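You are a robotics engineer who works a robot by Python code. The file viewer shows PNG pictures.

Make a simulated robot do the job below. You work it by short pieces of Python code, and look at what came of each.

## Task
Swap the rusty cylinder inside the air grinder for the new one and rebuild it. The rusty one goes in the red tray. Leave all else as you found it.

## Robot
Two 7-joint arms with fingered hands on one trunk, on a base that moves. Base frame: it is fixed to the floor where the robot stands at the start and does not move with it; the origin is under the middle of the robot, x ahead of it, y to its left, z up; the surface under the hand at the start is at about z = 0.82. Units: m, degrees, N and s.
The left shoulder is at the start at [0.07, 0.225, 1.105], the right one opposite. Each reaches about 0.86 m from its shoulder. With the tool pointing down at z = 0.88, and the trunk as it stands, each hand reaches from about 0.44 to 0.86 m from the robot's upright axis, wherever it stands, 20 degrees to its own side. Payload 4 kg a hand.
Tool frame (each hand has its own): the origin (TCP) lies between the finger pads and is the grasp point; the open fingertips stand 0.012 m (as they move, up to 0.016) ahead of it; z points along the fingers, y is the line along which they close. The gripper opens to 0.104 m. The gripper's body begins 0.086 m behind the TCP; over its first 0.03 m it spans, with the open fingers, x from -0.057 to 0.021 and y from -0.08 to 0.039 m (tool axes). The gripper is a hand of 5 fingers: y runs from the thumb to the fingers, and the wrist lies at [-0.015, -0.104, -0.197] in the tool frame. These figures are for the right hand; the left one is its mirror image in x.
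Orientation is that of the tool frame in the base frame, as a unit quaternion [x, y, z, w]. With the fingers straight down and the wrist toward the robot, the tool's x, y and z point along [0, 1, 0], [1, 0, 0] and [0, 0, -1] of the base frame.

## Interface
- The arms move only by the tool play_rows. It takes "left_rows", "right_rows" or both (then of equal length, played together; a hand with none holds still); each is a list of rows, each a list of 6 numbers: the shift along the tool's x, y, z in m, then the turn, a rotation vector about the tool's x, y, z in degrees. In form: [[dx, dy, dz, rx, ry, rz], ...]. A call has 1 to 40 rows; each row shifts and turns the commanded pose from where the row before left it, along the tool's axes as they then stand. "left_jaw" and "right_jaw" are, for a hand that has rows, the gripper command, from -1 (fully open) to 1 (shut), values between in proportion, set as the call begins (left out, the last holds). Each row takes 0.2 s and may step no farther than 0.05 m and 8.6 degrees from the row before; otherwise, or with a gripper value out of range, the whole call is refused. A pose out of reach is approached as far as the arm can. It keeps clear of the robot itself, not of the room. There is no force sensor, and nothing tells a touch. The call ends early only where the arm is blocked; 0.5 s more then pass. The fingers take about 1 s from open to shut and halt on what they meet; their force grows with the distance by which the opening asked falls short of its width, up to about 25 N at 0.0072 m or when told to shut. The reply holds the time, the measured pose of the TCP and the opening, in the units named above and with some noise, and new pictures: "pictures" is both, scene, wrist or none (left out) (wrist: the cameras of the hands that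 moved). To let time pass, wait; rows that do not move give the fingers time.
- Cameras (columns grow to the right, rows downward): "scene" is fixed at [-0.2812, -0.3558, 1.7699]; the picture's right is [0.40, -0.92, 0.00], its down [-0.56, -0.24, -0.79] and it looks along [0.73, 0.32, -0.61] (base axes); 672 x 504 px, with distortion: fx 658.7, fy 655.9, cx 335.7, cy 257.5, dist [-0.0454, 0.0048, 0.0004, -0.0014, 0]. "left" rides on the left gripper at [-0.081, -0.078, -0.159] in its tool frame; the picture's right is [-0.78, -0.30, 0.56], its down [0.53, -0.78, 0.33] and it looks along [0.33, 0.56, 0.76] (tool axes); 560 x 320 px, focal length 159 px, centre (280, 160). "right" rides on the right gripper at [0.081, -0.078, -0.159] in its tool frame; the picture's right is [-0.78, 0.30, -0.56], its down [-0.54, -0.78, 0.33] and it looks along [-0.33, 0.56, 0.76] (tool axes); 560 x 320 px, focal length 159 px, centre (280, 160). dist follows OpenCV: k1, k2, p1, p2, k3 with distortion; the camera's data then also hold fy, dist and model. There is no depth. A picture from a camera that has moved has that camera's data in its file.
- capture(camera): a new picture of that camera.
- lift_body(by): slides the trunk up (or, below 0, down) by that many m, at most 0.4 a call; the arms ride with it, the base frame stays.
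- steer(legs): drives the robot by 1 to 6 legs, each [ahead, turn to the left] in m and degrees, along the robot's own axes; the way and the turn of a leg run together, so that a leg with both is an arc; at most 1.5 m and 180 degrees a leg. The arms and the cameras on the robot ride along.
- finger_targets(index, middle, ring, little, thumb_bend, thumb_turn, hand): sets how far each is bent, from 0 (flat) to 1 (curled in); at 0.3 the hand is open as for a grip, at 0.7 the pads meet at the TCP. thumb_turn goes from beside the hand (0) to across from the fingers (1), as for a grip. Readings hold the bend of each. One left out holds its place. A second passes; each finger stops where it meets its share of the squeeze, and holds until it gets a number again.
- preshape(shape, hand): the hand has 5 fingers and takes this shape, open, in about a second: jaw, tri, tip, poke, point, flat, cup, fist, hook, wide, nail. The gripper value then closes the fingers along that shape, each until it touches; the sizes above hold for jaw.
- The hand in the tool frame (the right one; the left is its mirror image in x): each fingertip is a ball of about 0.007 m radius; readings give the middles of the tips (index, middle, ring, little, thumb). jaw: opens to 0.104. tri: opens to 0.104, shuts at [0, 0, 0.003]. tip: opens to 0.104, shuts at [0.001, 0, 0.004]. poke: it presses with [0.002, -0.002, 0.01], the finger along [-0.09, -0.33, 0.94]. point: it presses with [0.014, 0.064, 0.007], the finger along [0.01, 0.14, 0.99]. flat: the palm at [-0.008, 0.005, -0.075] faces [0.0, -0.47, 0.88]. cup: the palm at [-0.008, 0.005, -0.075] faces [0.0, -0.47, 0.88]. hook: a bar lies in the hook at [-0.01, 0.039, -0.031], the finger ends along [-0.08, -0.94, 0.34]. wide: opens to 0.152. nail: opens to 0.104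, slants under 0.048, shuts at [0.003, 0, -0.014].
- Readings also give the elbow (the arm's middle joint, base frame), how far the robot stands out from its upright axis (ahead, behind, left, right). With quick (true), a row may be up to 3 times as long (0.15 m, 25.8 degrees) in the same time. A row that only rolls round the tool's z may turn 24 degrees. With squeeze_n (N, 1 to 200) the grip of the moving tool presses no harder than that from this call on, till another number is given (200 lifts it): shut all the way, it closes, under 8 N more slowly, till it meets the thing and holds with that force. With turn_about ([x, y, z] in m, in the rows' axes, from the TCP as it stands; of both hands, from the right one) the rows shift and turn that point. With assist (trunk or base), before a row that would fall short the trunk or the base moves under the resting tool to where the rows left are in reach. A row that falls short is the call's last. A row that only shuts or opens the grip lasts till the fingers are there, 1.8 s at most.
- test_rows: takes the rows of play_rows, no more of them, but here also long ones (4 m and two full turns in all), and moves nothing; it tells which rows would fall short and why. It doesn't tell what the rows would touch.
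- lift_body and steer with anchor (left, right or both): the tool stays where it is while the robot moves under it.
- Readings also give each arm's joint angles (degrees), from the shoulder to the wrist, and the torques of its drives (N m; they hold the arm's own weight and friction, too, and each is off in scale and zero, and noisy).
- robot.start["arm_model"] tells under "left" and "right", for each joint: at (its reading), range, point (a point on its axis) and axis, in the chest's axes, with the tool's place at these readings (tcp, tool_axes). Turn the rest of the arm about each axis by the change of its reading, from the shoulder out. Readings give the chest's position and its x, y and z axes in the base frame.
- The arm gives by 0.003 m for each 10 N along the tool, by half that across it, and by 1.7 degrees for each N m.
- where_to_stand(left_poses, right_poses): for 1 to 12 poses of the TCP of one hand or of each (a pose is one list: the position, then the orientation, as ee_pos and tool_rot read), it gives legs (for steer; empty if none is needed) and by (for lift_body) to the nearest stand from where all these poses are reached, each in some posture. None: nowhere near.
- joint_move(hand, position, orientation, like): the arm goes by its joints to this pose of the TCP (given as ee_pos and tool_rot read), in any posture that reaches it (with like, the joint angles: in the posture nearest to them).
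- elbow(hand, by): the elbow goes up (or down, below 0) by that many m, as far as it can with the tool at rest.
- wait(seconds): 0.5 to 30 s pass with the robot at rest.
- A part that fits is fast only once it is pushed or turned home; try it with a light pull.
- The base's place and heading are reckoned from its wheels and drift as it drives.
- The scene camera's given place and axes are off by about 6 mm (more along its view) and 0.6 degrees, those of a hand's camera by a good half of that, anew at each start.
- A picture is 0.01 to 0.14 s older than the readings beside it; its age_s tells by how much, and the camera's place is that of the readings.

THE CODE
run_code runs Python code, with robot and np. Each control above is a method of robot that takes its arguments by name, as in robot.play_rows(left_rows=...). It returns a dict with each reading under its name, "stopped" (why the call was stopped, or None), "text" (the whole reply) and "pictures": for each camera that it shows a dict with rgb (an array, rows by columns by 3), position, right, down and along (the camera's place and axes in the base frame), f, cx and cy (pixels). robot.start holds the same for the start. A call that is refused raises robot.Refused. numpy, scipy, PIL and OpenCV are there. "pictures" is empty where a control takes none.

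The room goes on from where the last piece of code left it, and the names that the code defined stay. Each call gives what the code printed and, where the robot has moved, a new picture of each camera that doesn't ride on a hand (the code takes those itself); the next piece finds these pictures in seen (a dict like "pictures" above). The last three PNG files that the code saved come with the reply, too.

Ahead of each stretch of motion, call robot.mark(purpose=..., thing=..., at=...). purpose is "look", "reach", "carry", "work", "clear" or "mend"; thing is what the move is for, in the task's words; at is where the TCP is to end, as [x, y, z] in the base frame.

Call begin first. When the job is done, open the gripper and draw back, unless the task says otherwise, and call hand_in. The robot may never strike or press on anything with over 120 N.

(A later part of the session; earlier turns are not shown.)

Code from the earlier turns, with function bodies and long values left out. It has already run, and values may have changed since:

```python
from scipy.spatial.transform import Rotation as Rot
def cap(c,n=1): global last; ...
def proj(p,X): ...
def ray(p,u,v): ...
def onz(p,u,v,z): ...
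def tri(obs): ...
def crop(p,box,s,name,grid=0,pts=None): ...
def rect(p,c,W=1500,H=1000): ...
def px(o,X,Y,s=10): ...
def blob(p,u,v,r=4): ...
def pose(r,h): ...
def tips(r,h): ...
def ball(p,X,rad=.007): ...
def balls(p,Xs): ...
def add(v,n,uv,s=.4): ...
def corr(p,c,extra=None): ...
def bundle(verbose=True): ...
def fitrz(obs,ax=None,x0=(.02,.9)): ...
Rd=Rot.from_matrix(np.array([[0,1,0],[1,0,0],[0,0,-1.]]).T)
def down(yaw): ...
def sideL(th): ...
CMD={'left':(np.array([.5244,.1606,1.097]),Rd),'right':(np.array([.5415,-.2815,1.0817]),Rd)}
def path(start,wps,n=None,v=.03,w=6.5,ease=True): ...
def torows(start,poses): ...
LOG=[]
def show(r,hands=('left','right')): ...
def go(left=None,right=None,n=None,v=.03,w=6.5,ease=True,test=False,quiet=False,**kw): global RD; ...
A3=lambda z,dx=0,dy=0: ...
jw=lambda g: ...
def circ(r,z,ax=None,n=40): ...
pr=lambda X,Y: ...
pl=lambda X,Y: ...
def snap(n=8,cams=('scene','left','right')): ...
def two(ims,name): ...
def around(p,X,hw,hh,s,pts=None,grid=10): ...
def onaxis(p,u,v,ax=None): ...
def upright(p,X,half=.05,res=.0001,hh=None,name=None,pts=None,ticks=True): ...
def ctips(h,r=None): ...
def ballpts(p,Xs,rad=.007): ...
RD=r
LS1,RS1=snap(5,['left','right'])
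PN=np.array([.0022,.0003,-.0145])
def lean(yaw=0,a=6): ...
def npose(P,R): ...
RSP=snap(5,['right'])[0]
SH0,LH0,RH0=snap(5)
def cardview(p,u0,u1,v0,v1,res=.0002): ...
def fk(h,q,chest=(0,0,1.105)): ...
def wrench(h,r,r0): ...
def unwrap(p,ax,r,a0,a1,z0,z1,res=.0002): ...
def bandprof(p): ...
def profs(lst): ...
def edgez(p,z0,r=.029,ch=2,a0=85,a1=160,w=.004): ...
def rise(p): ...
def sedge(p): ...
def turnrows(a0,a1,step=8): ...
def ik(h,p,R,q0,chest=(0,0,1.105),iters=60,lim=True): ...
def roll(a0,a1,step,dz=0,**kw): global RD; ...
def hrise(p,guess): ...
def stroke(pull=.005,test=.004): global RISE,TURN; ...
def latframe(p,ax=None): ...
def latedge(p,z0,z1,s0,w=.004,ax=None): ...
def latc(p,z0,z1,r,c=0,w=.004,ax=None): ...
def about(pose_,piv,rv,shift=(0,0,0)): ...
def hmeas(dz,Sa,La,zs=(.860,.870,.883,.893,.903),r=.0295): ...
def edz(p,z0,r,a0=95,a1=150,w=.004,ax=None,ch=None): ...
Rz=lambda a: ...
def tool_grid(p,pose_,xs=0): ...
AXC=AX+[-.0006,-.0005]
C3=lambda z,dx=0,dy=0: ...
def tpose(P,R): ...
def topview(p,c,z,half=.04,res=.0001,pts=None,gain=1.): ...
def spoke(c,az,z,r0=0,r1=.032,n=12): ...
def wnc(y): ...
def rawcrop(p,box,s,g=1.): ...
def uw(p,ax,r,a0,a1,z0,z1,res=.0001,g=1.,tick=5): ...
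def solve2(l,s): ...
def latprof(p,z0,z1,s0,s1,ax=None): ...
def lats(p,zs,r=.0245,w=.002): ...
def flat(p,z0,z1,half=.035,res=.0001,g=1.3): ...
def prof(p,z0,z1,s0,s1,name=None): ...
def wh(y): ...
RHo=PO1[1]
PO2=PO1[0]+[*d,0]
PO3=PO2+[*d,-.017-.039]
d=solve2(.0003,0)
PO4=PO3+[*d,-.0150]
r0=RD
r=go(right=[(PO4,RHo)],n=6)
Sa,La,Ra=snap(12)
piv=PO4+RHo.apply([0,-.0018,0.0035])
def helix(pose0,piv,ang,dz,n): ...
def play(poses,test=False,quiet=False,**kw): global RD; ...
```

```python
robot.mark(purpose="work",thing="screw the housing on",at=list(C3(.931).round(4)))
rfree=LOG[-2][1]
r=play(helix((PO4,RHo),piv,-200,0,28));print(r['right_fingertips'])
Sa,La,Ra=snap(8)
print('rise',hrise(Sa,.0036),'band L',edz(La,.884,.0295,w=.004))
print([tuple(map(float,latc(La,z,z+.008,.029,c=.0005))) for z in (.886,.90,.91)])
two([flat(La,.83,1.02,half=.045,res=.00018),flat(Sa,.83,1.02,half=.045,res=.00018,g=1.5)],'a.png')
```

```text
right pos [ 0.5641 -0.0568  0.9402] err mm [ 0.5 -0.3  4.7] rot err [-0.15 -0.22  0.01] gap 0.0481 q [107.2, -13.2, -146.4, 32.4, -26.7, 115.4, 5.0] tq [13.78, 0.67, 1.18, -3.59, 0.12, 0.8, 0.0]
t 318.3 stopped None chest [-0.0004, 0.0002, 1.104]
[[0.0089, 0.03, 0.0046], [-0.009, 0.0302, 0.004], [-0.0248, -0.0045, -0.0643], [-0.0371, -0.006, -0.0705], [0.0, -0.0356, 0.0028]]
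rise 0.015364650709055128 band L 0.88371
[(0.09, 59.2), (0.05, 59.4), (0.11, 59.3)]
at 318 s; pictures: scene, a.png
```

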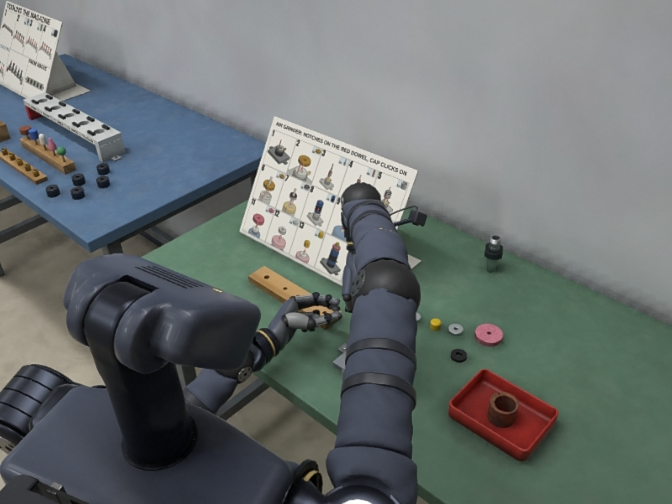

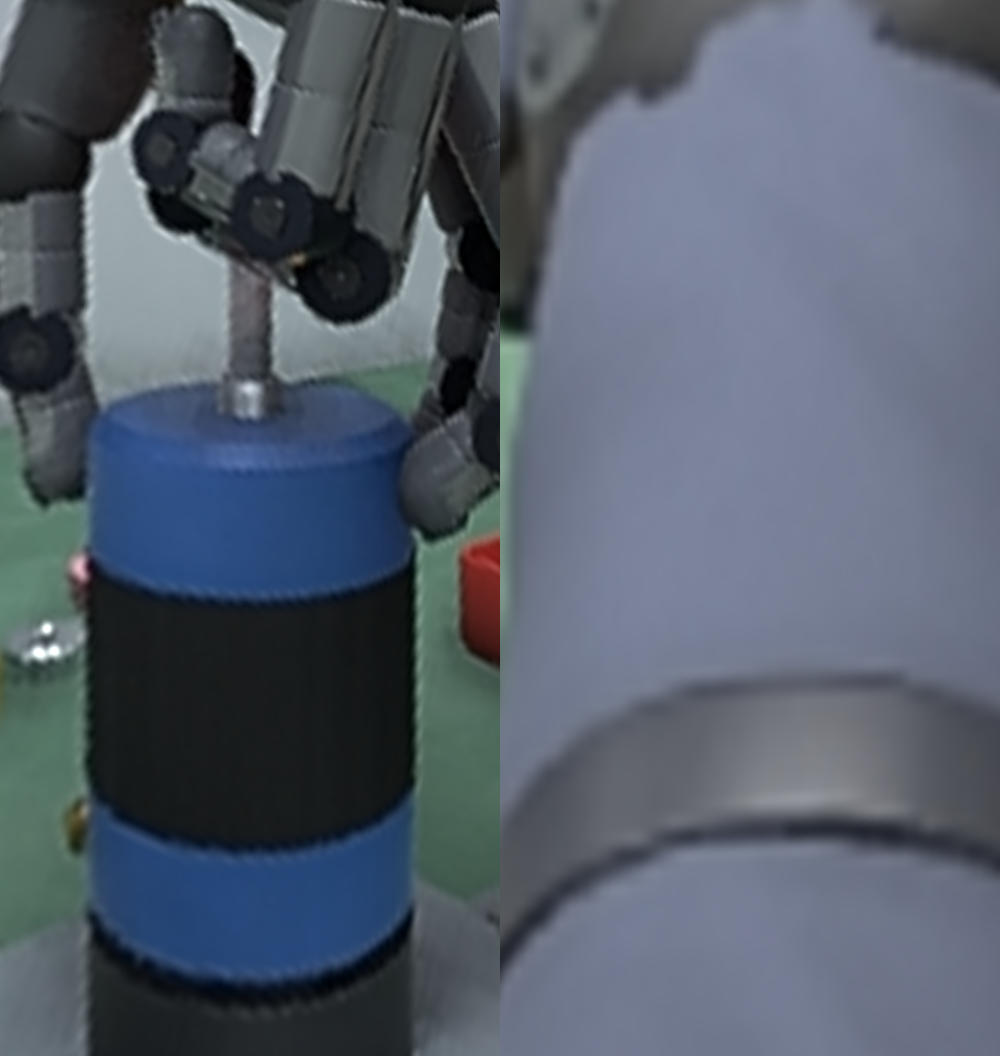

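```python
LREF=dict(La)
def lband(p,g):
    q=dict(LREF);q['rgbf']=p['rgbf']
    b=edgez(q,g,r=.0295,a0=100,a1=145,w=.004);b=edgez(q,b,r=.0295,a0=100,a1=145,w=.003)
    return b
print('lband',lband(La,.884))
AXR=np.array([.5655,-.0558]);ZS=.930;RISE=.0035
def back(y0):
    z=np.r_[AXR,ZS+RISE]
    go(right=[(z,down(y0))],n=2,right_jaw=jw(.076),quiet=True)
    return roll(y0,45,17)
def screw(y1=-135,step=12):
    z=np.r_[AXR,ZS+RISE]
    r=go(right=[(z,down(45))],n=1,right_jaw=1,squeeze_n=18,quiet=True);t0=r['right_fingertips']
    r1=roll(45,y1,step);print('tips',[t0[i] for i in(0,1,4)],'->',[r1['right_fingertips'][i] for i in(0,1,4)])
    return r1
# open first, with the hand still, then ease off the push
go(right=[CMD['right']],n=1,right_jaw=jw(.076),quiet=True)
go(right=[(np.r_[AXR,ZS+RISE],down(-148))],n=1,quiet=True)
r=roll(-148,45,17)
Sa,La=snap(8,['scene','left'])
RISE=hrise(Sa,.0035);print('rise',RISE,'lband',lband(La,.884))
```

```text
lband 0.8837740452201479
right pos [ 0.5674 -0.0576  0.9348] err mm [ 1.9 -1.8  1.3] rot err [-0.06  0.15 -0.18] gap 0.0759 q [110.7, 34.4, -112.5, 100.1, -89.0, 42.2, -156.6] tq [13.02, -1.22, 6.37, -2.13, 0.01, -0.76, -0.11]
t 323.6 stopped None chest [-0.0007, -0.0007, 1.1045]
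rise 0.0033907671007255002 lband 0.8843486344878047
at 324 s; pictures: scene
```

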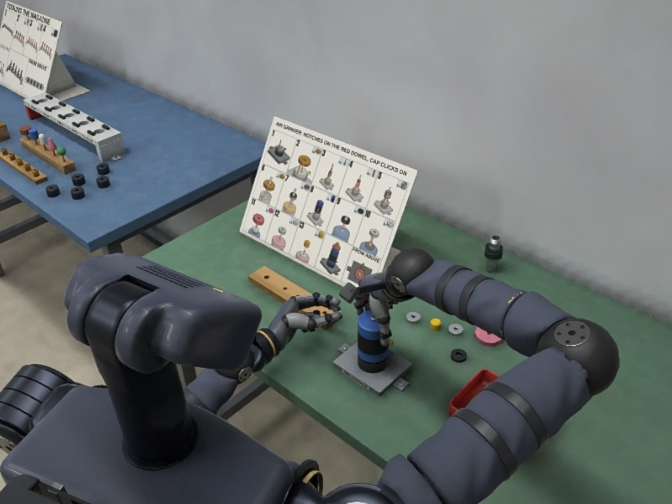

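```python
def openback(y0):
    go(right=[CMD['right']],n=1,right_jaw=jw(.074),quiet=True)
    return roll(y0,45,17)
for i in range(3):
    r1=screw(-135,12)
    if r1['stopped']: break
    r=openback(-135)
    if r['stopped']: break
    Sa,La=snap(8,['scene','left']);old=RISE
    RISE=hrise(Sa,RISE-.0007);print('rise mm',round(RISE*1e3,2),'lband',round(lband(La,.881+RISE),5))
    if not .0004<old-RISE<.0011: break
```

```text
right pos [ 0.5646 -0.0559  0.9347] err mm [-0.9 -0.1  1.3] rot err [ 0.11 -0.04 -0.18] gap 0.0482 q [106.5, -9.2, -128.6, 40.9, -50.7, 115.0, -5.5] tq [15.71, 1.52, 2.26, -4.16, -0.28, 1.2, -0.01]
t 329.6 stopped None chest [0.0002, 0.0004, 1.1024]
tips [[0.008, 0.0323, 0.0043], [-0.008, 0.0321, 0.0042], [-0.0003, -0.0337, 0.0021]] -> [[0.008, 0.0323, 0.0043], [-0.008, 0.0321, 0.0042], [0.0007, -0.0354, 0.0021]]
right pos [ 0.5664 -0.0564  0.9351] err mm [ 0.9 -0.6  1.7] rot err [ 0.27 -0.24 -0.18] gap 0.0739 q [109.5, 34.8, -111.1, 100.4, -90.3, 42.8, -156.2] tq [13.42, -1.51, 6.43, -2.12, 0.0, -0.73, -0.12]
t 334.2 stopped None chest [0.001, 0.0007, 1.1048]
rise mm 2.72 lband 0.88353
right pos [ 0.5665 -0.0561  0.9344] err mm [ 1.  -0.3  1.7] rot err [-0.11  0.04 -0.18] gap 0.0476 q [105.8, -9.3, -128.2, 40.5, -51.5, 115.1, -5.4] tq [16.84, 0.31, 2.32, -4.6, -0.17, 0.71, 0.06]
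t 339.9 stopped None chest [0.0009, 0.0009, 1.1052]
tips [[0.0086, 0.0324, 0.0041], [-0.0077, 0.0318, 0.0034], [0.001, -0.034, 0.0028]] -> [[0.0103, 0.0315, 0.0039], [-0.0077, 0.0318, 0.0034], [0.001, -0.034, 0.0028]]
right pos [ 0.5676 -0.0577  0.9357] err mm [ 2.1 -1.9  3. ] rot err [ 0.21 -0.09 -0.28] gap 0.0735 q [109.6, 34.8, -111.2, 100.1, -89.7, 42.7, -156.7] tq [12.86, -2.09, 6.03, -2.05, -0.04, -0.99, -0.09]
t 344.5 stopped None chest [0.001, 0.0005, 1.1045]
rise mm 2.06 lband 0.88277
right pos [ 0.5658 -0.0561  0.9336] err mm [ 0.3 -0.3  1.5] rot err [-0.19 -0.17 -0.18] gap 0.048 q [105.7, -9.1, -127.8, 40.7, -52.0, 115.1, -5.3] tq [16.72, 1.09, 2.02, -4.17, -0.33, 1.42, 0.02]
t 349.9 stopped None chest [0.0002, 0.0002, 1.1047]
tips [[0.0097, 0.0328, 0.0036], [-0.0089, 0.0328, 0.0035], [-0.0004, -0.0337, 0.0026]] -> [[0.0076, 0.0318, 0.0036], [-0.0092, 0.032, 0.0037], [-0.0004, -0.0337, 0.0026]]
right pos [ 0.5672 -0.0551  0.9346] err mm [1.7 0.7 2.5] rot err [0.26 0.02 0.18] gap 0.0767 q [109.2, 34.8, -110.9, 100.0, -89.8, 42.9, -157.0] tq [12.95, -1.27, 6.41, -2.03, 0.04, -0.74, -0.05]
t 354.5 stopped None chest [0.0002, -0.0007, 1.1039]
rise mm 1.32 lband 0.8821
at 354 s; pictures: scene
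```

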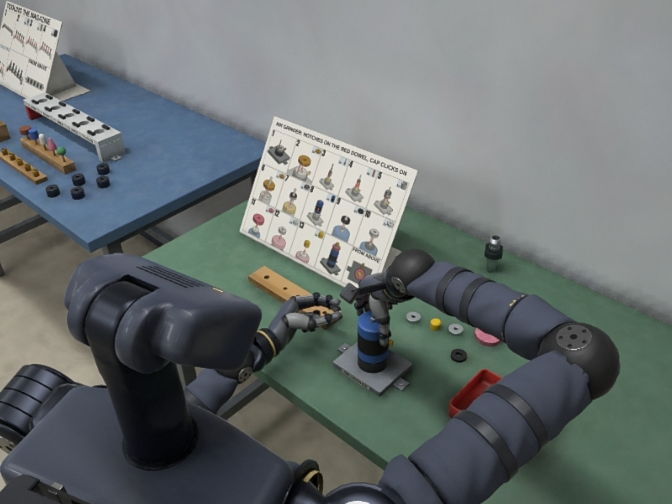

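```python
r1=screw(-135,12)
r=openback(-135)
Sa,La=snap(12,['scene','left'])
RISE=hrise(Sa,RISE-.0007);print('rise mm',round(RISE*1e3,2),'lband',round(lband(La,.881+RISE),5))
# earlier unscrewing record
for c,rr in LOG:
    if abs(c['right'][0][2]-.931)<.006 and np.linalg.norm(c['right'][0][:2]-AXC)<.001 and rr['time_s']<160 and rr['right_finger_gap']<.056:
        e=(Rot.from_quat(rr['right_tool_rot'])*c['right'][1].inv()).as_rotvec()*57.3
        print(rr['time_s'],round((c['right'][1]*Rd.inv()).as_rotvec()[2]*57.3,1),e.round(2),rr['right_joint torques'][4:],rr['right_finger_gap'])
```

```text
right pos [ 0.5659 -0.0573  0.9333] err mm [ 0.4 -1.5  2. ] rot err [-0.27  0.24 -0.18] gap 0.0482 q [105.4, -9.2, -127.9, 40.3, -51.9, 115.3, -5.4] tq [16.78, 0.12, 2.74, -4.14, -0.08, 0.75, 0.02]
t 360.4 stopped None chest [0.0004, 0.0, 1.1053]
tips [[0.0086, 0.0323, 0.0034], [-0.0083, 0.0314, 0.0038], [0.0003, -0.0342, 0.0026]] -> [[0.0097, 0.0312, 0.0039], [-0.0078, 0.0316, 0.0035], [-0.0007, -0.0351, 0.003]]
right pos [ 0.5661 -0.0553  0.9343] err mm [0.6 0.5 3. ] rot err [ 0.17 -0.19 -0.03] gap 0.0763 q [109.3, 34.7, -111.2, 100.3, -90.3, 42.6, -156.3] tq [12.95, -1.06, 6.39, -2.21, 0.02, -0.8, -0.09]
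t 365.1 stopped None chest [0.0002, 0.0001, 1.1048]
rise mm 0.61 lband 0.88159
146.0 4.0 [-0.01  0.32 -0.27] [-0.24, -1.22, -0.15] 0.0431
146.8 8.0 [ 0.15  0.17 -0.62] [0.03, -1.29, -0.35] 0.0431
151.7 52.0 [-0.22 -0.29 -0.28] [0.1, -2.37, -0.04] 0.0418
158.1 -130.0 [0.   0.   0.01] [0.03, 0.91, 0.0] 0.049
158.6 -130.0 [-0.07  0.15  0.01] [-0.25, 1.81, -0.01] 0.0491
at 365 s; pictures: scene
```

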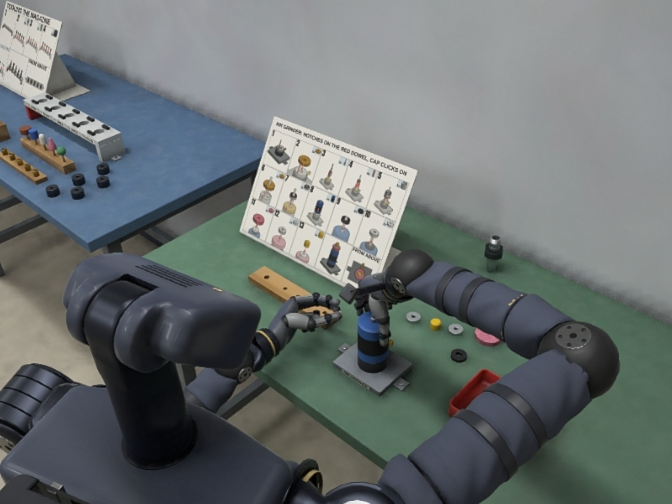

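```python
r1=screw(-90,11)
def tqz(r):
    c=CMD['right'];e=(Rot.from_quat(r['right_tool_rot'])*c[1].inv()).as_rotvec()*57.3
    return r['right_joint torques'][6],e[2].round(2)
print(tqz(r1));y=-90
while tqz(RD)[0]<.3 and y>-135:
    r=play([(CMD['right'][0],down(y-a)) for a in (5,10,15)]);y-=15
    print(y,tqz(r),[r['right_fingertips'][i] for i in (0,1,4)])
La,=snap(12,['left']);print('lband',round(lband(La,.881),5))
```

```text
right pos [ 0.567  -0.0553  0.9322] err mm [1.5 0.5 1.6] rot err [ 0.    0.   -0.23] gap 0.0479 q [107.7, -0.1, -114.4, 67.6, -81.6, 108.2, -29.8] tq [15.7, 0.26, 4.54, -2.66, -0.33, 0.78, -0.02]
t 370.2 stopped None chest [0.0002, -0.0, 1.1043]
tips [[0.0083, 0.0323, 0.0037], [-0.0074, 0.0338, 0.0052], [-0.0002, -0.0352, 0.0026]] -> [[0.0091, 0.0322, 0.004], [-0.0093, 0.0328, 0.0035], [-0.0001, -0.0346, 0.0034]]
(-0.02, np.float64(-0.23))
right pos [ 0.5674 -0.0552  0.9324] err mm [1.9 0.6 1.8] rot err [-0.33  0.16  0.07] gap 0.0477 q [103.3, -2.1, -110.3, 58.3, -80.1, 115.3, -20.8] tq [16.77, -0.37, 4.85, -2.54, -0.11, 1.08, 0.15]
t 371.9 stopped None chest [0.0003, -0.0012, 1.1055]
-105 (0.15, np.float64(0.07)) [[0.0091, 0.0322, 0.004], [-0.0081, 0.0318, 0.0046], [-0.001, -0.0344, 0.0027]]
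right pos [ 0.567  -0.057   0.9327] err mm [ 1.5 -1.2  2.1] rot err [0.14 0.08 0.34] gap 0.0477 q [104.8, -5.6, -117.8, 49.4, -67.3, 115.1, -13.1] tq [17.09, 0.44, 3.95, -3.47, -0.14, 1.43, 0.22]
t 373.1 stopped None chest [0.0009, 0.0003, 1.1058]
-120 (0.22, np.float64(0.34)) [[0.0091, 0.0322, 0.004], [-0.0093, 0.0334, 0.0038], [-0.001, -0.0344, 0.0027]]
right pos [ 0.5674 -0.059   0.9324] err mm [ 1.9 -3.2  1.8] rot err [ 0.06 -0.15  0.84] gap 0.0472 q [106.0, -9.2, -128.4, 40.8, -52.0, 114.7, -6.5] tq [16.22, -0.5, 3.35, -3.63, 0.76, 1.41, 0.39]
t 374.2 stopped None chest [0.0005, -0.0008, 1.1045]
-135 (0.39, np.float64(0.84)) [[0.0106, 0.0312, 0.0034], [-0.0093, 0.0334, 0.0038], [-0.0037, -0.0343, 0.0032]]
lband 0.88055
at 374 s; pictures: scene
```

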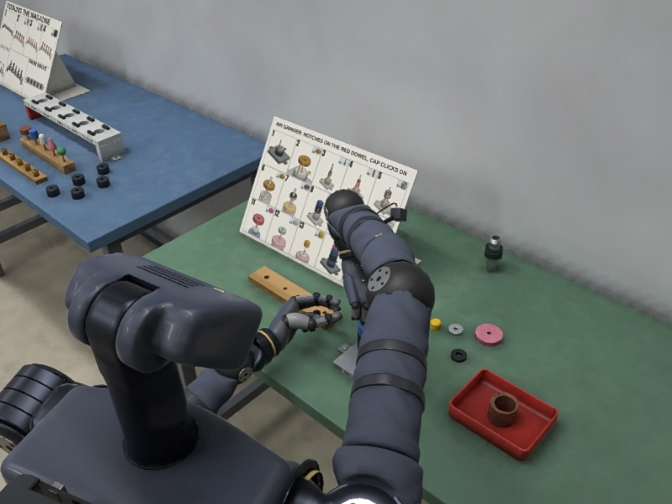

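```python
Lt_a=La
Rt_a,=snap(8,['right'])
r=play([(CMD['right'][0],down(y-a)) for a in (4,8,12)]);y-=12
print(y,tqz(r),[r['right_fingertips'][i] for i in (0,1,4)])
La,Ra=snap(12,['left','right']);print('lband',round(lband(La,.881),5))
two([flat(p,.83,1.0,half=.045,res=.00015) for p in (Lt_a,La)],'a.png')
```

```text
right pos [ 0.566  -0.0555  0.9321] err mm [0.5 0.3 1.5] rot err [-0.1   0.05  1.56] gap 0.0473 q [105.9, -11.8, -137.8, 35.0, -38.6, 114.9, -0.6] tq [17.15, 1.64, 1.43, -5.44, -0.04, 1.17, 0.75]
t 375.3 stopped None chest [-0.0008, -0.0002, 1.1059]
-147 (0.75, np.float64(1.56)) [[0.0086, 0.032, 0.0042], [-0.0081, 0.0319, 0.0041], [-0.0037, -0.0343, 0.0032]]
lband 0.88129
at 375 s; pictures: scene, a.png
```

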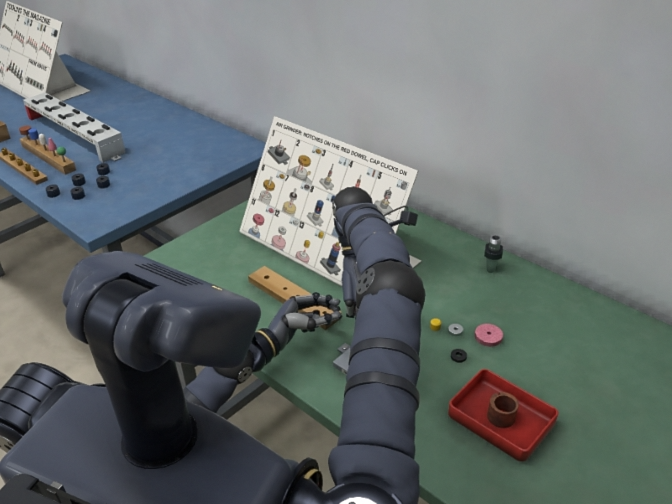

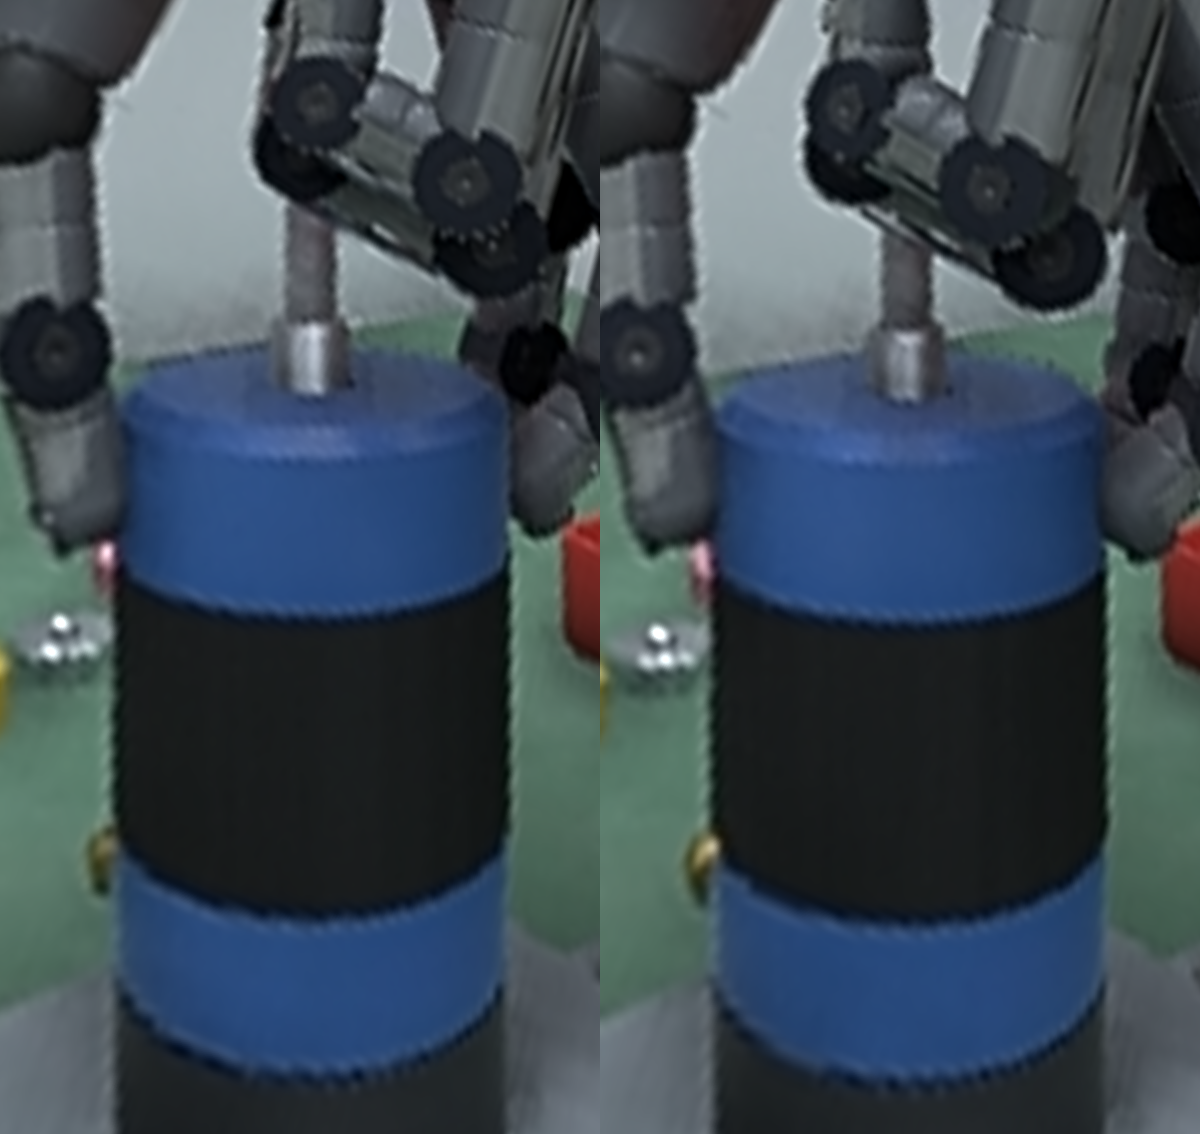

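```python
r0=RD;p0=CMD['right'][0]
r=play([(p0+[0,0,.002],down(y+2)),(p0+[0,0,.004],down(y+3.5)),(p0+[0,0,.005],down(y+4))]);y+=4
print(tqz(r),wrench('right',r,r0))
Sa,La=snap(12,['scene','left']);print('lband',round(lband(La,.881),5))
two([flat(p,.83,1.0,half=.045,res=.00015) for p in (Lt_a,La)],'a.png')
parts={'ring':((.657,-.205),.827,.0155),'fb':((.725,-.088),.828,.015),'cap':((.7252,-.1339),.838,.011),'fa':((.725,-.182),.828,.015),'wheel':((.735,-.247),.832,.028)}
two([topview(Sa,c,z,.035,.0002,circ(rr,z,np.array(c)),1.2) for c,z,rr in parts.values()],'b.png')
for c,rr in LOG:
    if rr['right_shape']=='nail': print(rr['time_s'],(c['right'][0]+c['right'][1].apply(PN)).round(4),round(rr['right_ee_pos'][2]-c['right'][0][2],4),rr['right_finger_gap'],[rr['right_fingertips'][i] for i in (0,4)])
```

```text
right pos [ 0.5649 -0.0551  0.9333] err mm [-0.6  0.7 -2.3] rot err [-0.05  0.41  0.69] gap 0.0474 q [106.6, -11.8, -137.6, 36.7, -39.8, 114.4, -3.1] tq [21.33, 3.11, 1.62, -6.78, -0.61, 2.2, 0.8]
t 376.2 stopped None chest [0.0005, 0.0006, 1.1059]
(0.8, np.float64(0.69)) [-1.6  -3.07  8.44  0.26 -0.39  0.17]
lband 0.88096
58.8 [ 0.5682 -0.0554  1.0145] 0.0015 0.0415 [[0.0011, 0.0275, -0.0137], [0.0008, -0.0279, -0.0147]]
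60.6 [ 0.5669 -0.0557  0.9805] 0.001 0.0355 [[0.0016, 0.0257, -0.0133], [0.0016, -0.0246, -0.0153]]
61.9 [ 0.5669 -0.0557  0.9805] 0.0007 0.0245 [[0.0025, 0.0199, -0.0138], [0.003, -0.0213, -0.0154]]
62.9 [ 0.5669 -0.0557  0.9865] 0.0002 0.0239 [[0.0024, 0.0188, -0.0137], [0.0035, -0.0196, -0.0156]]
64.1 [ 0.5669 -0.0557  1.0125] 0.0016 0.0235 [[0.0018, 0.0194, -0.014], [0.0024, -0.0202, -0.0151]]
68.0 [ 0.7253 -0.1798  0.8291] 0.001 0.0235 [[0.0018, 0.0194, -0.014], [0.0024, -0.0202, -0.0151]]
69.7 [ 0.7253 -0.1798  0.8291] 0.0012 0.0402 [[0.0008, 0.0268, -0.0131], [0.0009, -0.0282, -0.0151]]
71.2 [ 0.7203 -0.1798  0.9291] 0.0012 0.0402 [[0.0008, 0.0268, -0.0131], [0.0009, -0.0282, -0.0151]]
112.3 [ 0.5667 -0.0561  0.972 ] 0.002 0.0353 [[0.0021, 0.0259, -0.0145], [0.0015, -0.025, -0.0153]]
113.6 [ 0.5667 -0.0561  0.95  ] 0.0013 0.0364 [[0.0021, 0.0259, -0.0145], [0.0019, -0.0264, -0.0155]]
115.1 [ 0.5667 -0.0561  0.95  ] 0.0014 0.0258 [[0.0019, 0.0196, -0.0147], [0.0019, -0.0223, -0.0153]]
116.2 [ 0.5667 -0.0561  0.964 ] 0.0016 0.0254 [[0.0019, 0.0196, -0.0147], [0.0019, -0.0223, -0.0153]]
117.6 [ 0.5667 -0.0561  0.995 ] 0.0006 0.0254 [[0.0019, 0.0196, -0.0147], [0.0019, -0.0223, -0.0153]]
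122.1 [ 0.657  -0.205   0.8278] -0.0001 0.0253 [[0.0019, 0.0196, -0.0147], [0.0019, -0.0223, -0.0153]]
123.6 [ 0.657  -0.205   0.8278] -0.0003 0.0397 [[0.0015, 0.027, -0.0138], [0.0012, -0.0286, -0.0155]]
125.7 [ 0.61  -0.215  1.   ] 0.0004 0.0397 [[0.0015, 0.027, -0.0138], [0.0012, -0.0286, -0.0155]]
127.8 [ 0.61  -0.215  1.   ] -0.0002 0.0397 [[0.0015, 0.027, -0.0138], [0.0012, -0.0286, -0.0155]]
129.3 [ 0.61  -0.215  1.   ] -0.0012 0.0397 [[0.0015, 0.027, -0.0138], [0.0012, -0.0286, -0.0155]]
130.0 [ 0.61  -0.215  1.   ] -0.0005 0.0397 [[0.0015, 0.027, -0.0138], [0.0012, -0.0286, -0.0155]]
131.7 [ 0.61  -0.215  1.   ] 0.0007 0.0397 [[0.0015, 0.027, -0.0138], [0.0012, -0.0286, -0.0155]]
132.9 [ 0.61  -0.215  1.   ] 0.0007 0.0397 [[0.0015, 0.027, -0.0138], [0.0012, -0.0286, -0.0155]]
134.3 [ 0.61  -0.215  1.   ] 0.001 0.0397 [[0.0015, 0.027, -0.0138], [0.0012, -0.0286, -0.0155]]
at 376 s; pictures: scene, a.png, b.png
```

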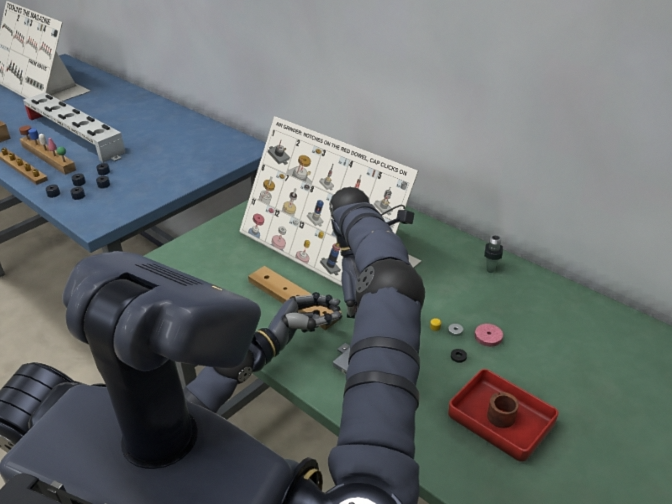

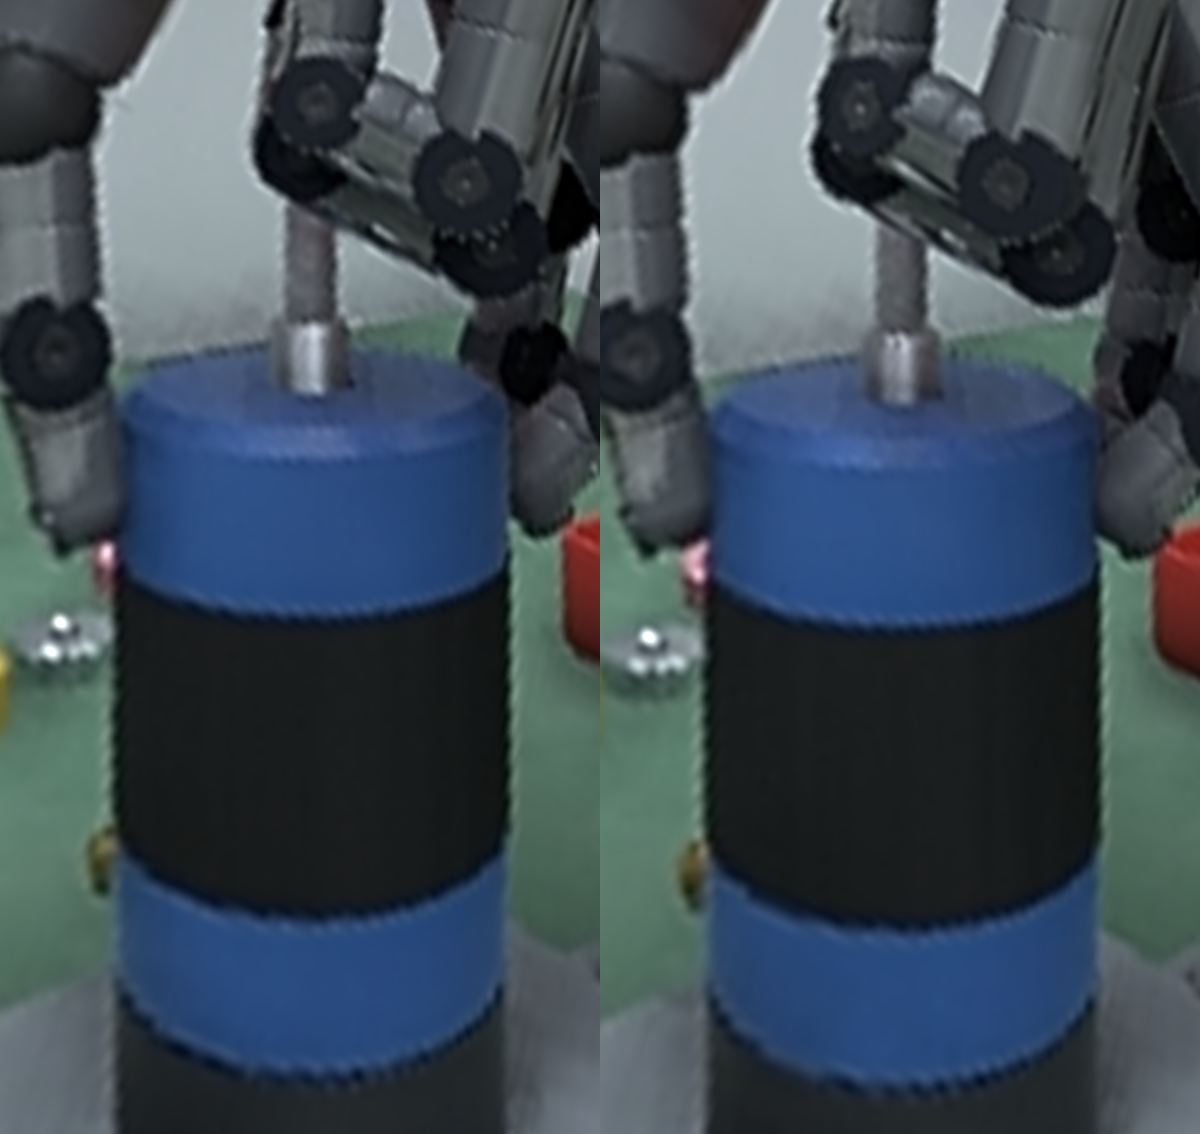

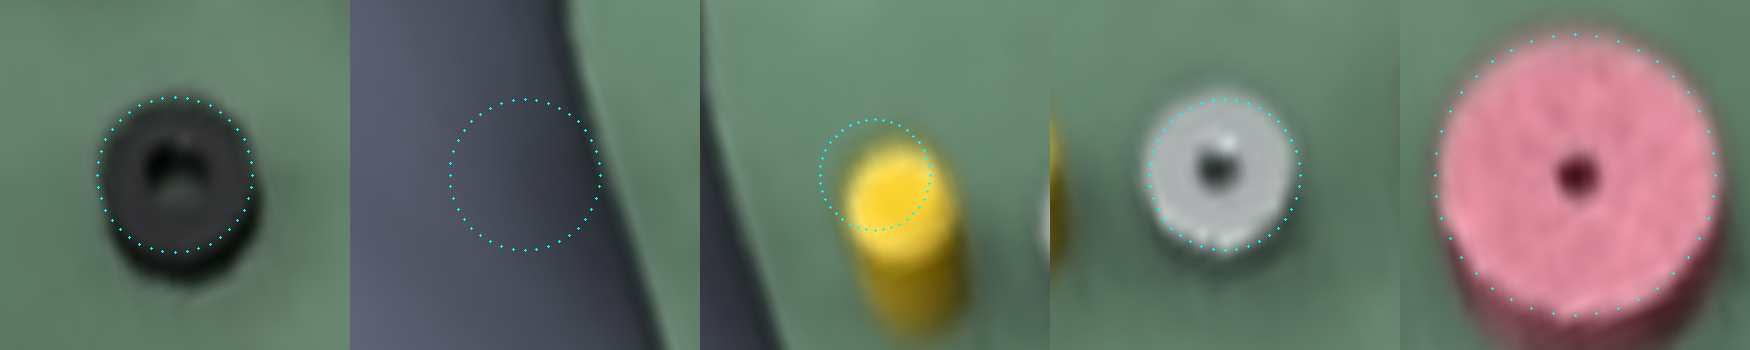

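```python
RN=lean(0,6)
p0=CMD['right'][0];RC0xy=np.array([.657,-.2053])
W=[(p0+[0,0,.03],down(-120)),(p0+[0,0,.075],down(-75)),([.60,-.12,1.0],down(-35)),npose([.648,-.195,.93],lean(-5,5)),npose([*RC0xy,.872],RN)]
go(right=W,test=True)
robot.mark(purpose="clear",thing="housing",at=list((p0+[0,0,.075]).round(3)))
go(right=[CMD['right']],n=1,right_jaw=jw(.074),quiet=True)
robot.mark(purpose="reach",thing="black ring",at=[.657,-.205,.814])
r=go(right=W,n=28)
r=robot.preshape(shape='nail',hand='right');RD=r;print(r['right_fingertips'])
Sa,La,Ra=snap(12)
print('rise',hrise(Sa,0.),'lband',round(lband(La,.881),5))
two([topview(Ra,RC0xy,.827,.03,.0001,circ(.0155,.827,RC0xy),1.6),flat(La,.83,1.0,half=.045,res=.00022)],'a.png')
print(np.array(r['right_ee_pos'])-CMD['right'][0])
```

```text
30 every row is in reach
right fingertips at the last pose, as now bent (base frame): [[0.69, -0.199, 0.856], [0.689, -0.216, 0.855], [0.651, -0.239, 0.921], [0.651, -0.251, 0.926], [0.623, -0.209, 0.856]]
right pos [ 0.6568 -0.2067  0.8593] err mm [ 0.1 -0.7  2. ] rot err [ 0.08  0.26 -0.39] gap 0.0731 q [103.5, 41.2, -118.9, 89.0, -109.9, 43.2, -116.6] tq [13.68, -1.9, 5.87, -1.5, -0.25, -0.55, -0.05]
t 384.0 stopped None chest [-0.0003, 0.0001, 1.1031]
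[[0.0004, 0.0585, 0.0016], [-0.009, -0.0043, -0.0436], [-0.0241, -0.0064, -0.0551], [-0.0362, -0.0083, -0.0616], [0.0, -0.0588, 0.0018]]
rise -1.906746872926135e-05 lband 0.88081
[-0.0002     -0.00062771  0.00215053]
at 385 s; pictures: scene, a.png
```

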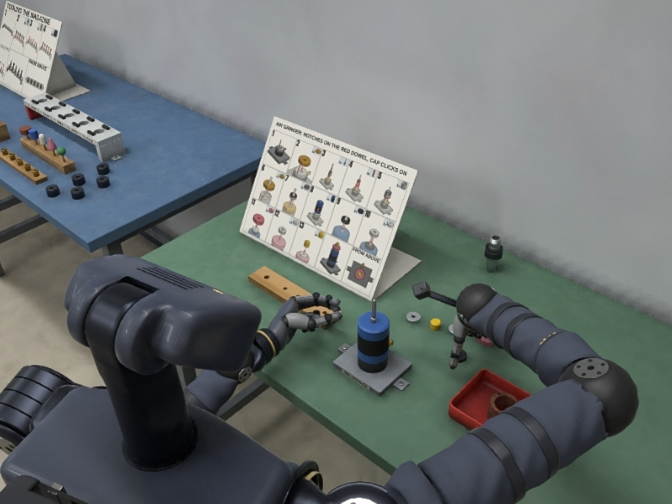

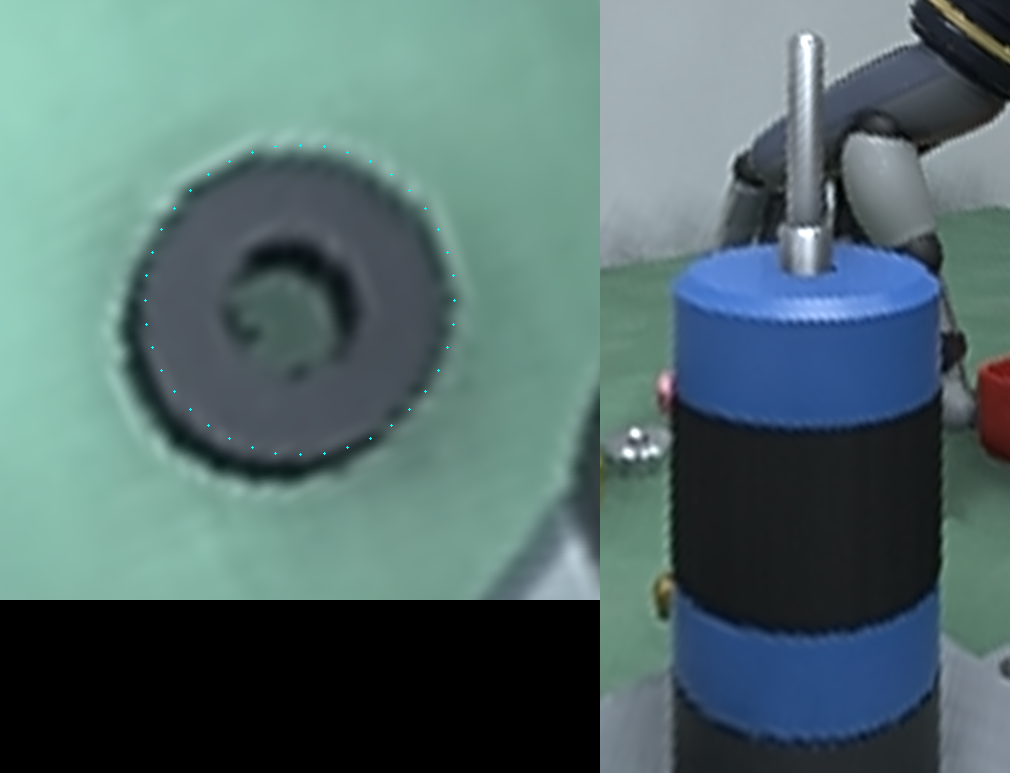

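```python
PR=np.array([.6566,-.2048,.8266])
r0=RD
r=go(right=[npose(PR+[0,0,.015],RN),npose(PR,RN)],n=8,right_jaw=jw(.038));print(r['right_fingertips'],wrench('right',r,r0))
Sa,La,Ra=snap(8);Ra['gain']=1.8;La['gain']=1.5
two([upright(Ra,[*PR[:2],.828],half=.04,res=.00012,hh=.04)[0],upright(La,[*PR[:2],.828],half=.04,res=.00012,hh=.04)[0]],'a.png')
```

```text
right pos [ 0.6562 -0.2074  0.8142] err mm [-0.1 -1.9  2.3] rot err [ 0.08  0.26 -0.39] gap 0.037 q [98.3, 40.1, -119.5, 87.1, -115.5, 39.9, -112.7] tq [14.58, -1.73, 5.85, -1.41, -0.17, -0.41, -0.06]
t 387.2 stopped None chest [-0.0004, 0.0002, 1.1031]
[[0.0024, 0.026, -0.0143], [-0.0092, -0.0034, -0.0479], [-0.0241, -0.0064, -0.0551], [-0.0371, -0.0078, -0.0613], [0.0004, -0.0276, -0.0143]] [-2.55 -0.11  0.97 -0.11 -0.42 -0.2 ]
at 387 s; pictures: scene, a.png
```

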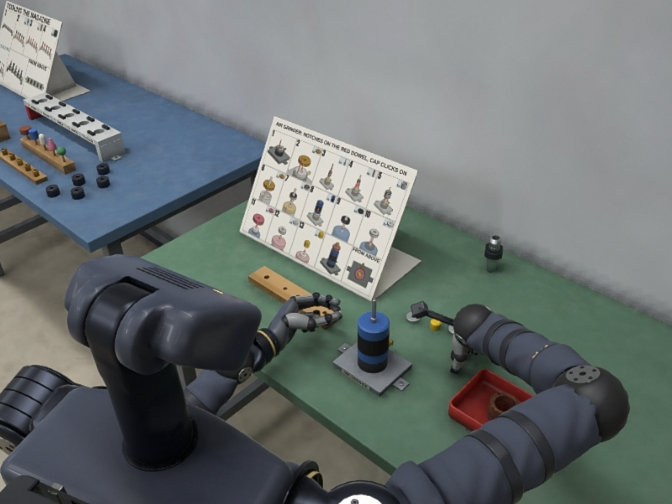

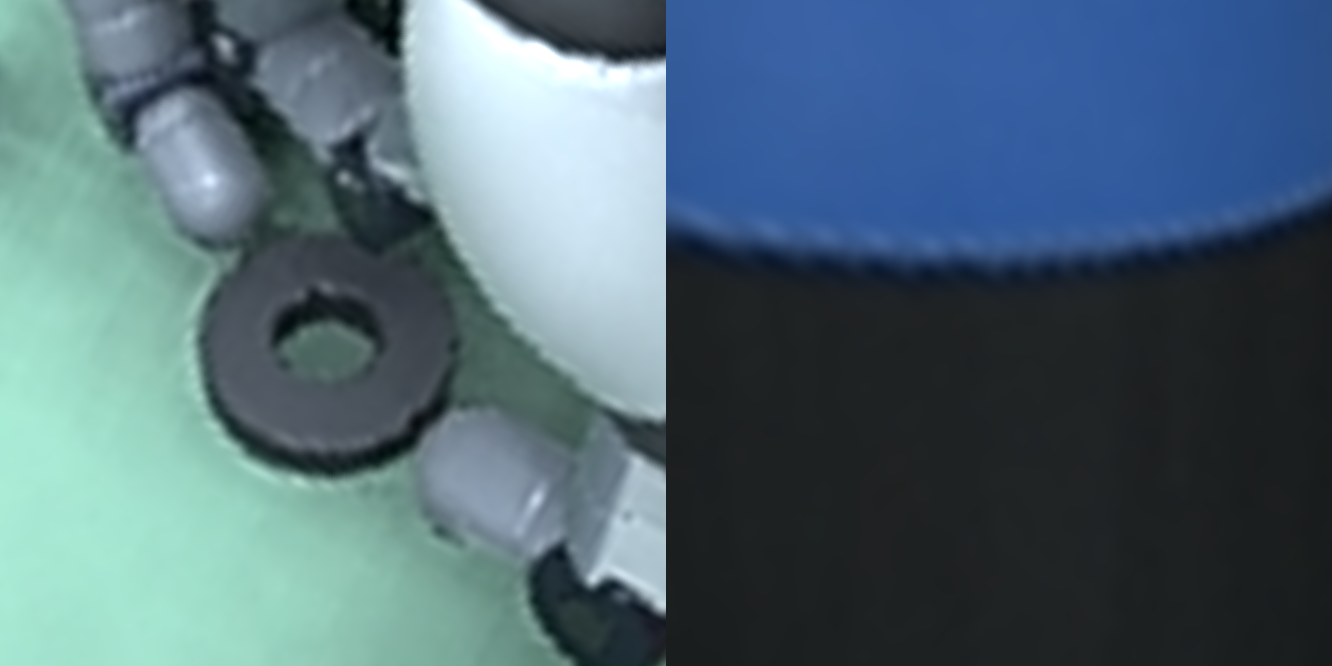

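```python
two([rawcrop(p,(250,140,330,220),7,g) for p,g in ((RSP,1.6),(Ra,1.6),(RS1,1.6))],'a.png')
def holec(p,box,thr=None):
    x0,y0,x1,y1=box;a=p['rgbf'][y0:y1,x0:x1];return a
print(RSP['position'],Ra['position'])
```

```text
[ 0.57539222 -0.14295174  0.98341341] [ 0.57849519 -0.14333658  0.98352318]
at 387 s; pictures: a.png
```

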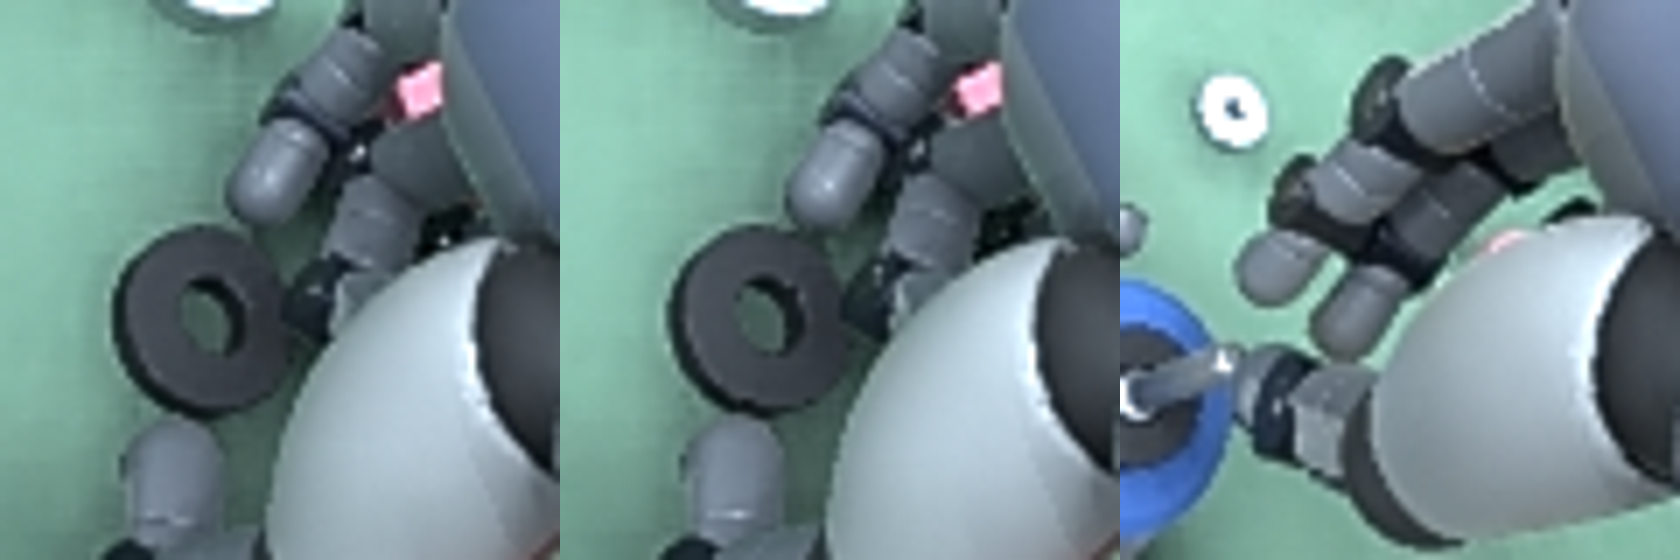

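```python
r=go(right=[npose(PR,RN)],n=1,right_jaw=1,squeeze_n=9);print(r['right_fingertips'])
robot.mark(purpose="carry",thing="black ring onto the housing",at=[.5655,-.0555,.936])
r=go(right=[npose(PR+[0,0,.02],RN)],n=3,ease=False);print(r['right_fingertips'])
Rr1,=snap(6,['right'])
rawcrop(Rr1,(250,140,330,220),7,1.6).save('a.png')
```

```text
right pos [ 0.6568 -0.2063  0.8155] err mm [ 0.5 -0.8  3.6] rot err [ 0.08  0.26 -0.39] gap 0.0258 q [98.4, 40.1, -119.5, 87.2, -115.5, 39.9, -112.7] tq [12.9, -1.68, 5.24, -1.7, -0.23, -0.46, -0.07]
t 388.6 stopped None chest [-0.0007, 0.0003, 1.1031]
[[0.002, 0.0205, -0.0138], [-0.0089, -0.0041, -0.0542], [-0.0257, -0.0069, -0.06], [-0.0357, -0.0076, -0.0675], [0.0014, -0.0218, -0.0148]]
right pos [ 0.6556 -0.2061  0.8348] err mm [-0.7 -0.6  2.9] rot err [ 0.08  0.26 -0.39] gap 0.0254 q [100.3, 40.9, -118.9, 88.3, -113.4, 41.6, -114.4] tq [13.72, -2.07, 5.91, -1.62, -0.19, -0.59, -0.06]
t 390.3 stopped None chest [-0.0004, 0.0002, 1.103]
[[0.002, 0.0205, -0.0138], [-0.0089, -0.0018, -0.0587], [-0.0252, -0.0049, -0.0648], [-0.0365, -0.0057, -0.0712], [0.0015, -0.021, -0.0161]]
at 390 s; pictures: scene, a.png
```

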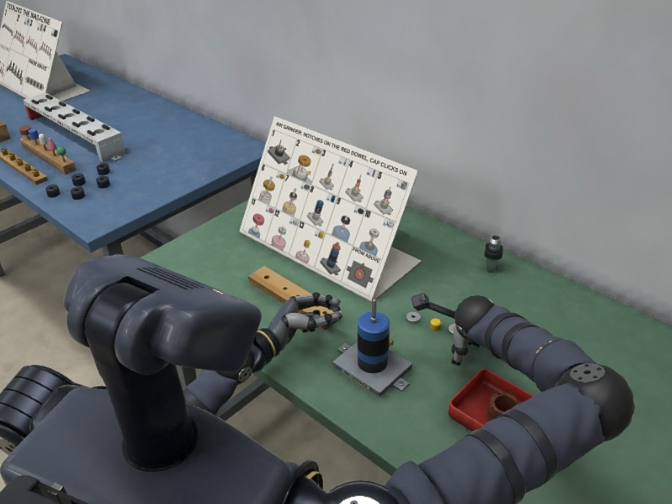

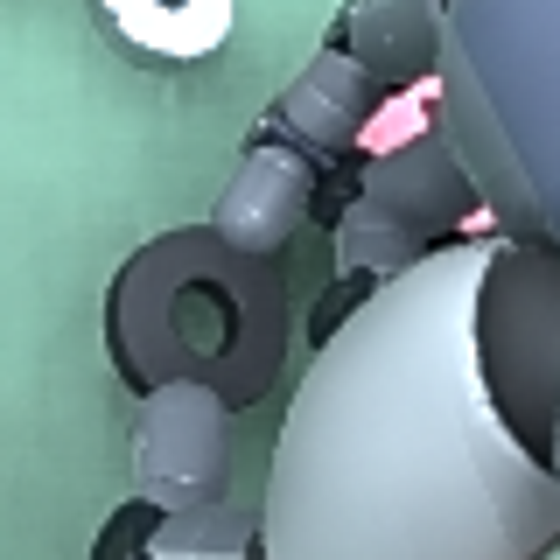

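```python
AXN=np.array([.5655,-.0555])
def tospindle(P,z,ax=AXN,R=RN,f=npose):
    P=np.array(P);a=np.r_[ax,z]
    m=lambda t,zz:np.r_[P[:2]+(a[:2]-P[:2])*t,zz]
    return [f(m(.07,.91),R),f(m(.5,z-.005),R),f(m(.93,z+.009),R),f(a,R)]
r=go(right=tospindle(PR,1.007),n=14);print(r['right_fingertips'])
Sa,La,Ra=snap(12)
two([flat(La,.975,1.035,half=.03,res=.0001),flat(Sa,.975,1.035,half=.03,res=.0001,g=1.5)],'a.png')
rawcrop(Ra,(250,140,330,220),8,1.3).save('b.png')
```

```text
right pos [ 0.5648 -0.0561  0.9946] err mm [-0.4  0.1  2.3] rot err [ 0.08  0.26 -0.39] gap 0.0254 q [118.5, 29.4, -110.5, 105.0, -103.6, 63.9, -96.6] tq [12.25, -1.58, 5.82, -2.66, -0.29, -0.19, -0.13]
t 393.6 stopped None chest [-0.0002, 0.0011, 1.1057]
[[0.002, 0.0205, -0.0138], [-0.0089, -0.0018, -0.0587], [-0.0252, -0.0049, -0.0648], [-0.0365, -0.0057, -0.0712], [0.0015, -0.021, -0.0161]]
at 394 s; pictures: scene, a.png, b.png
```

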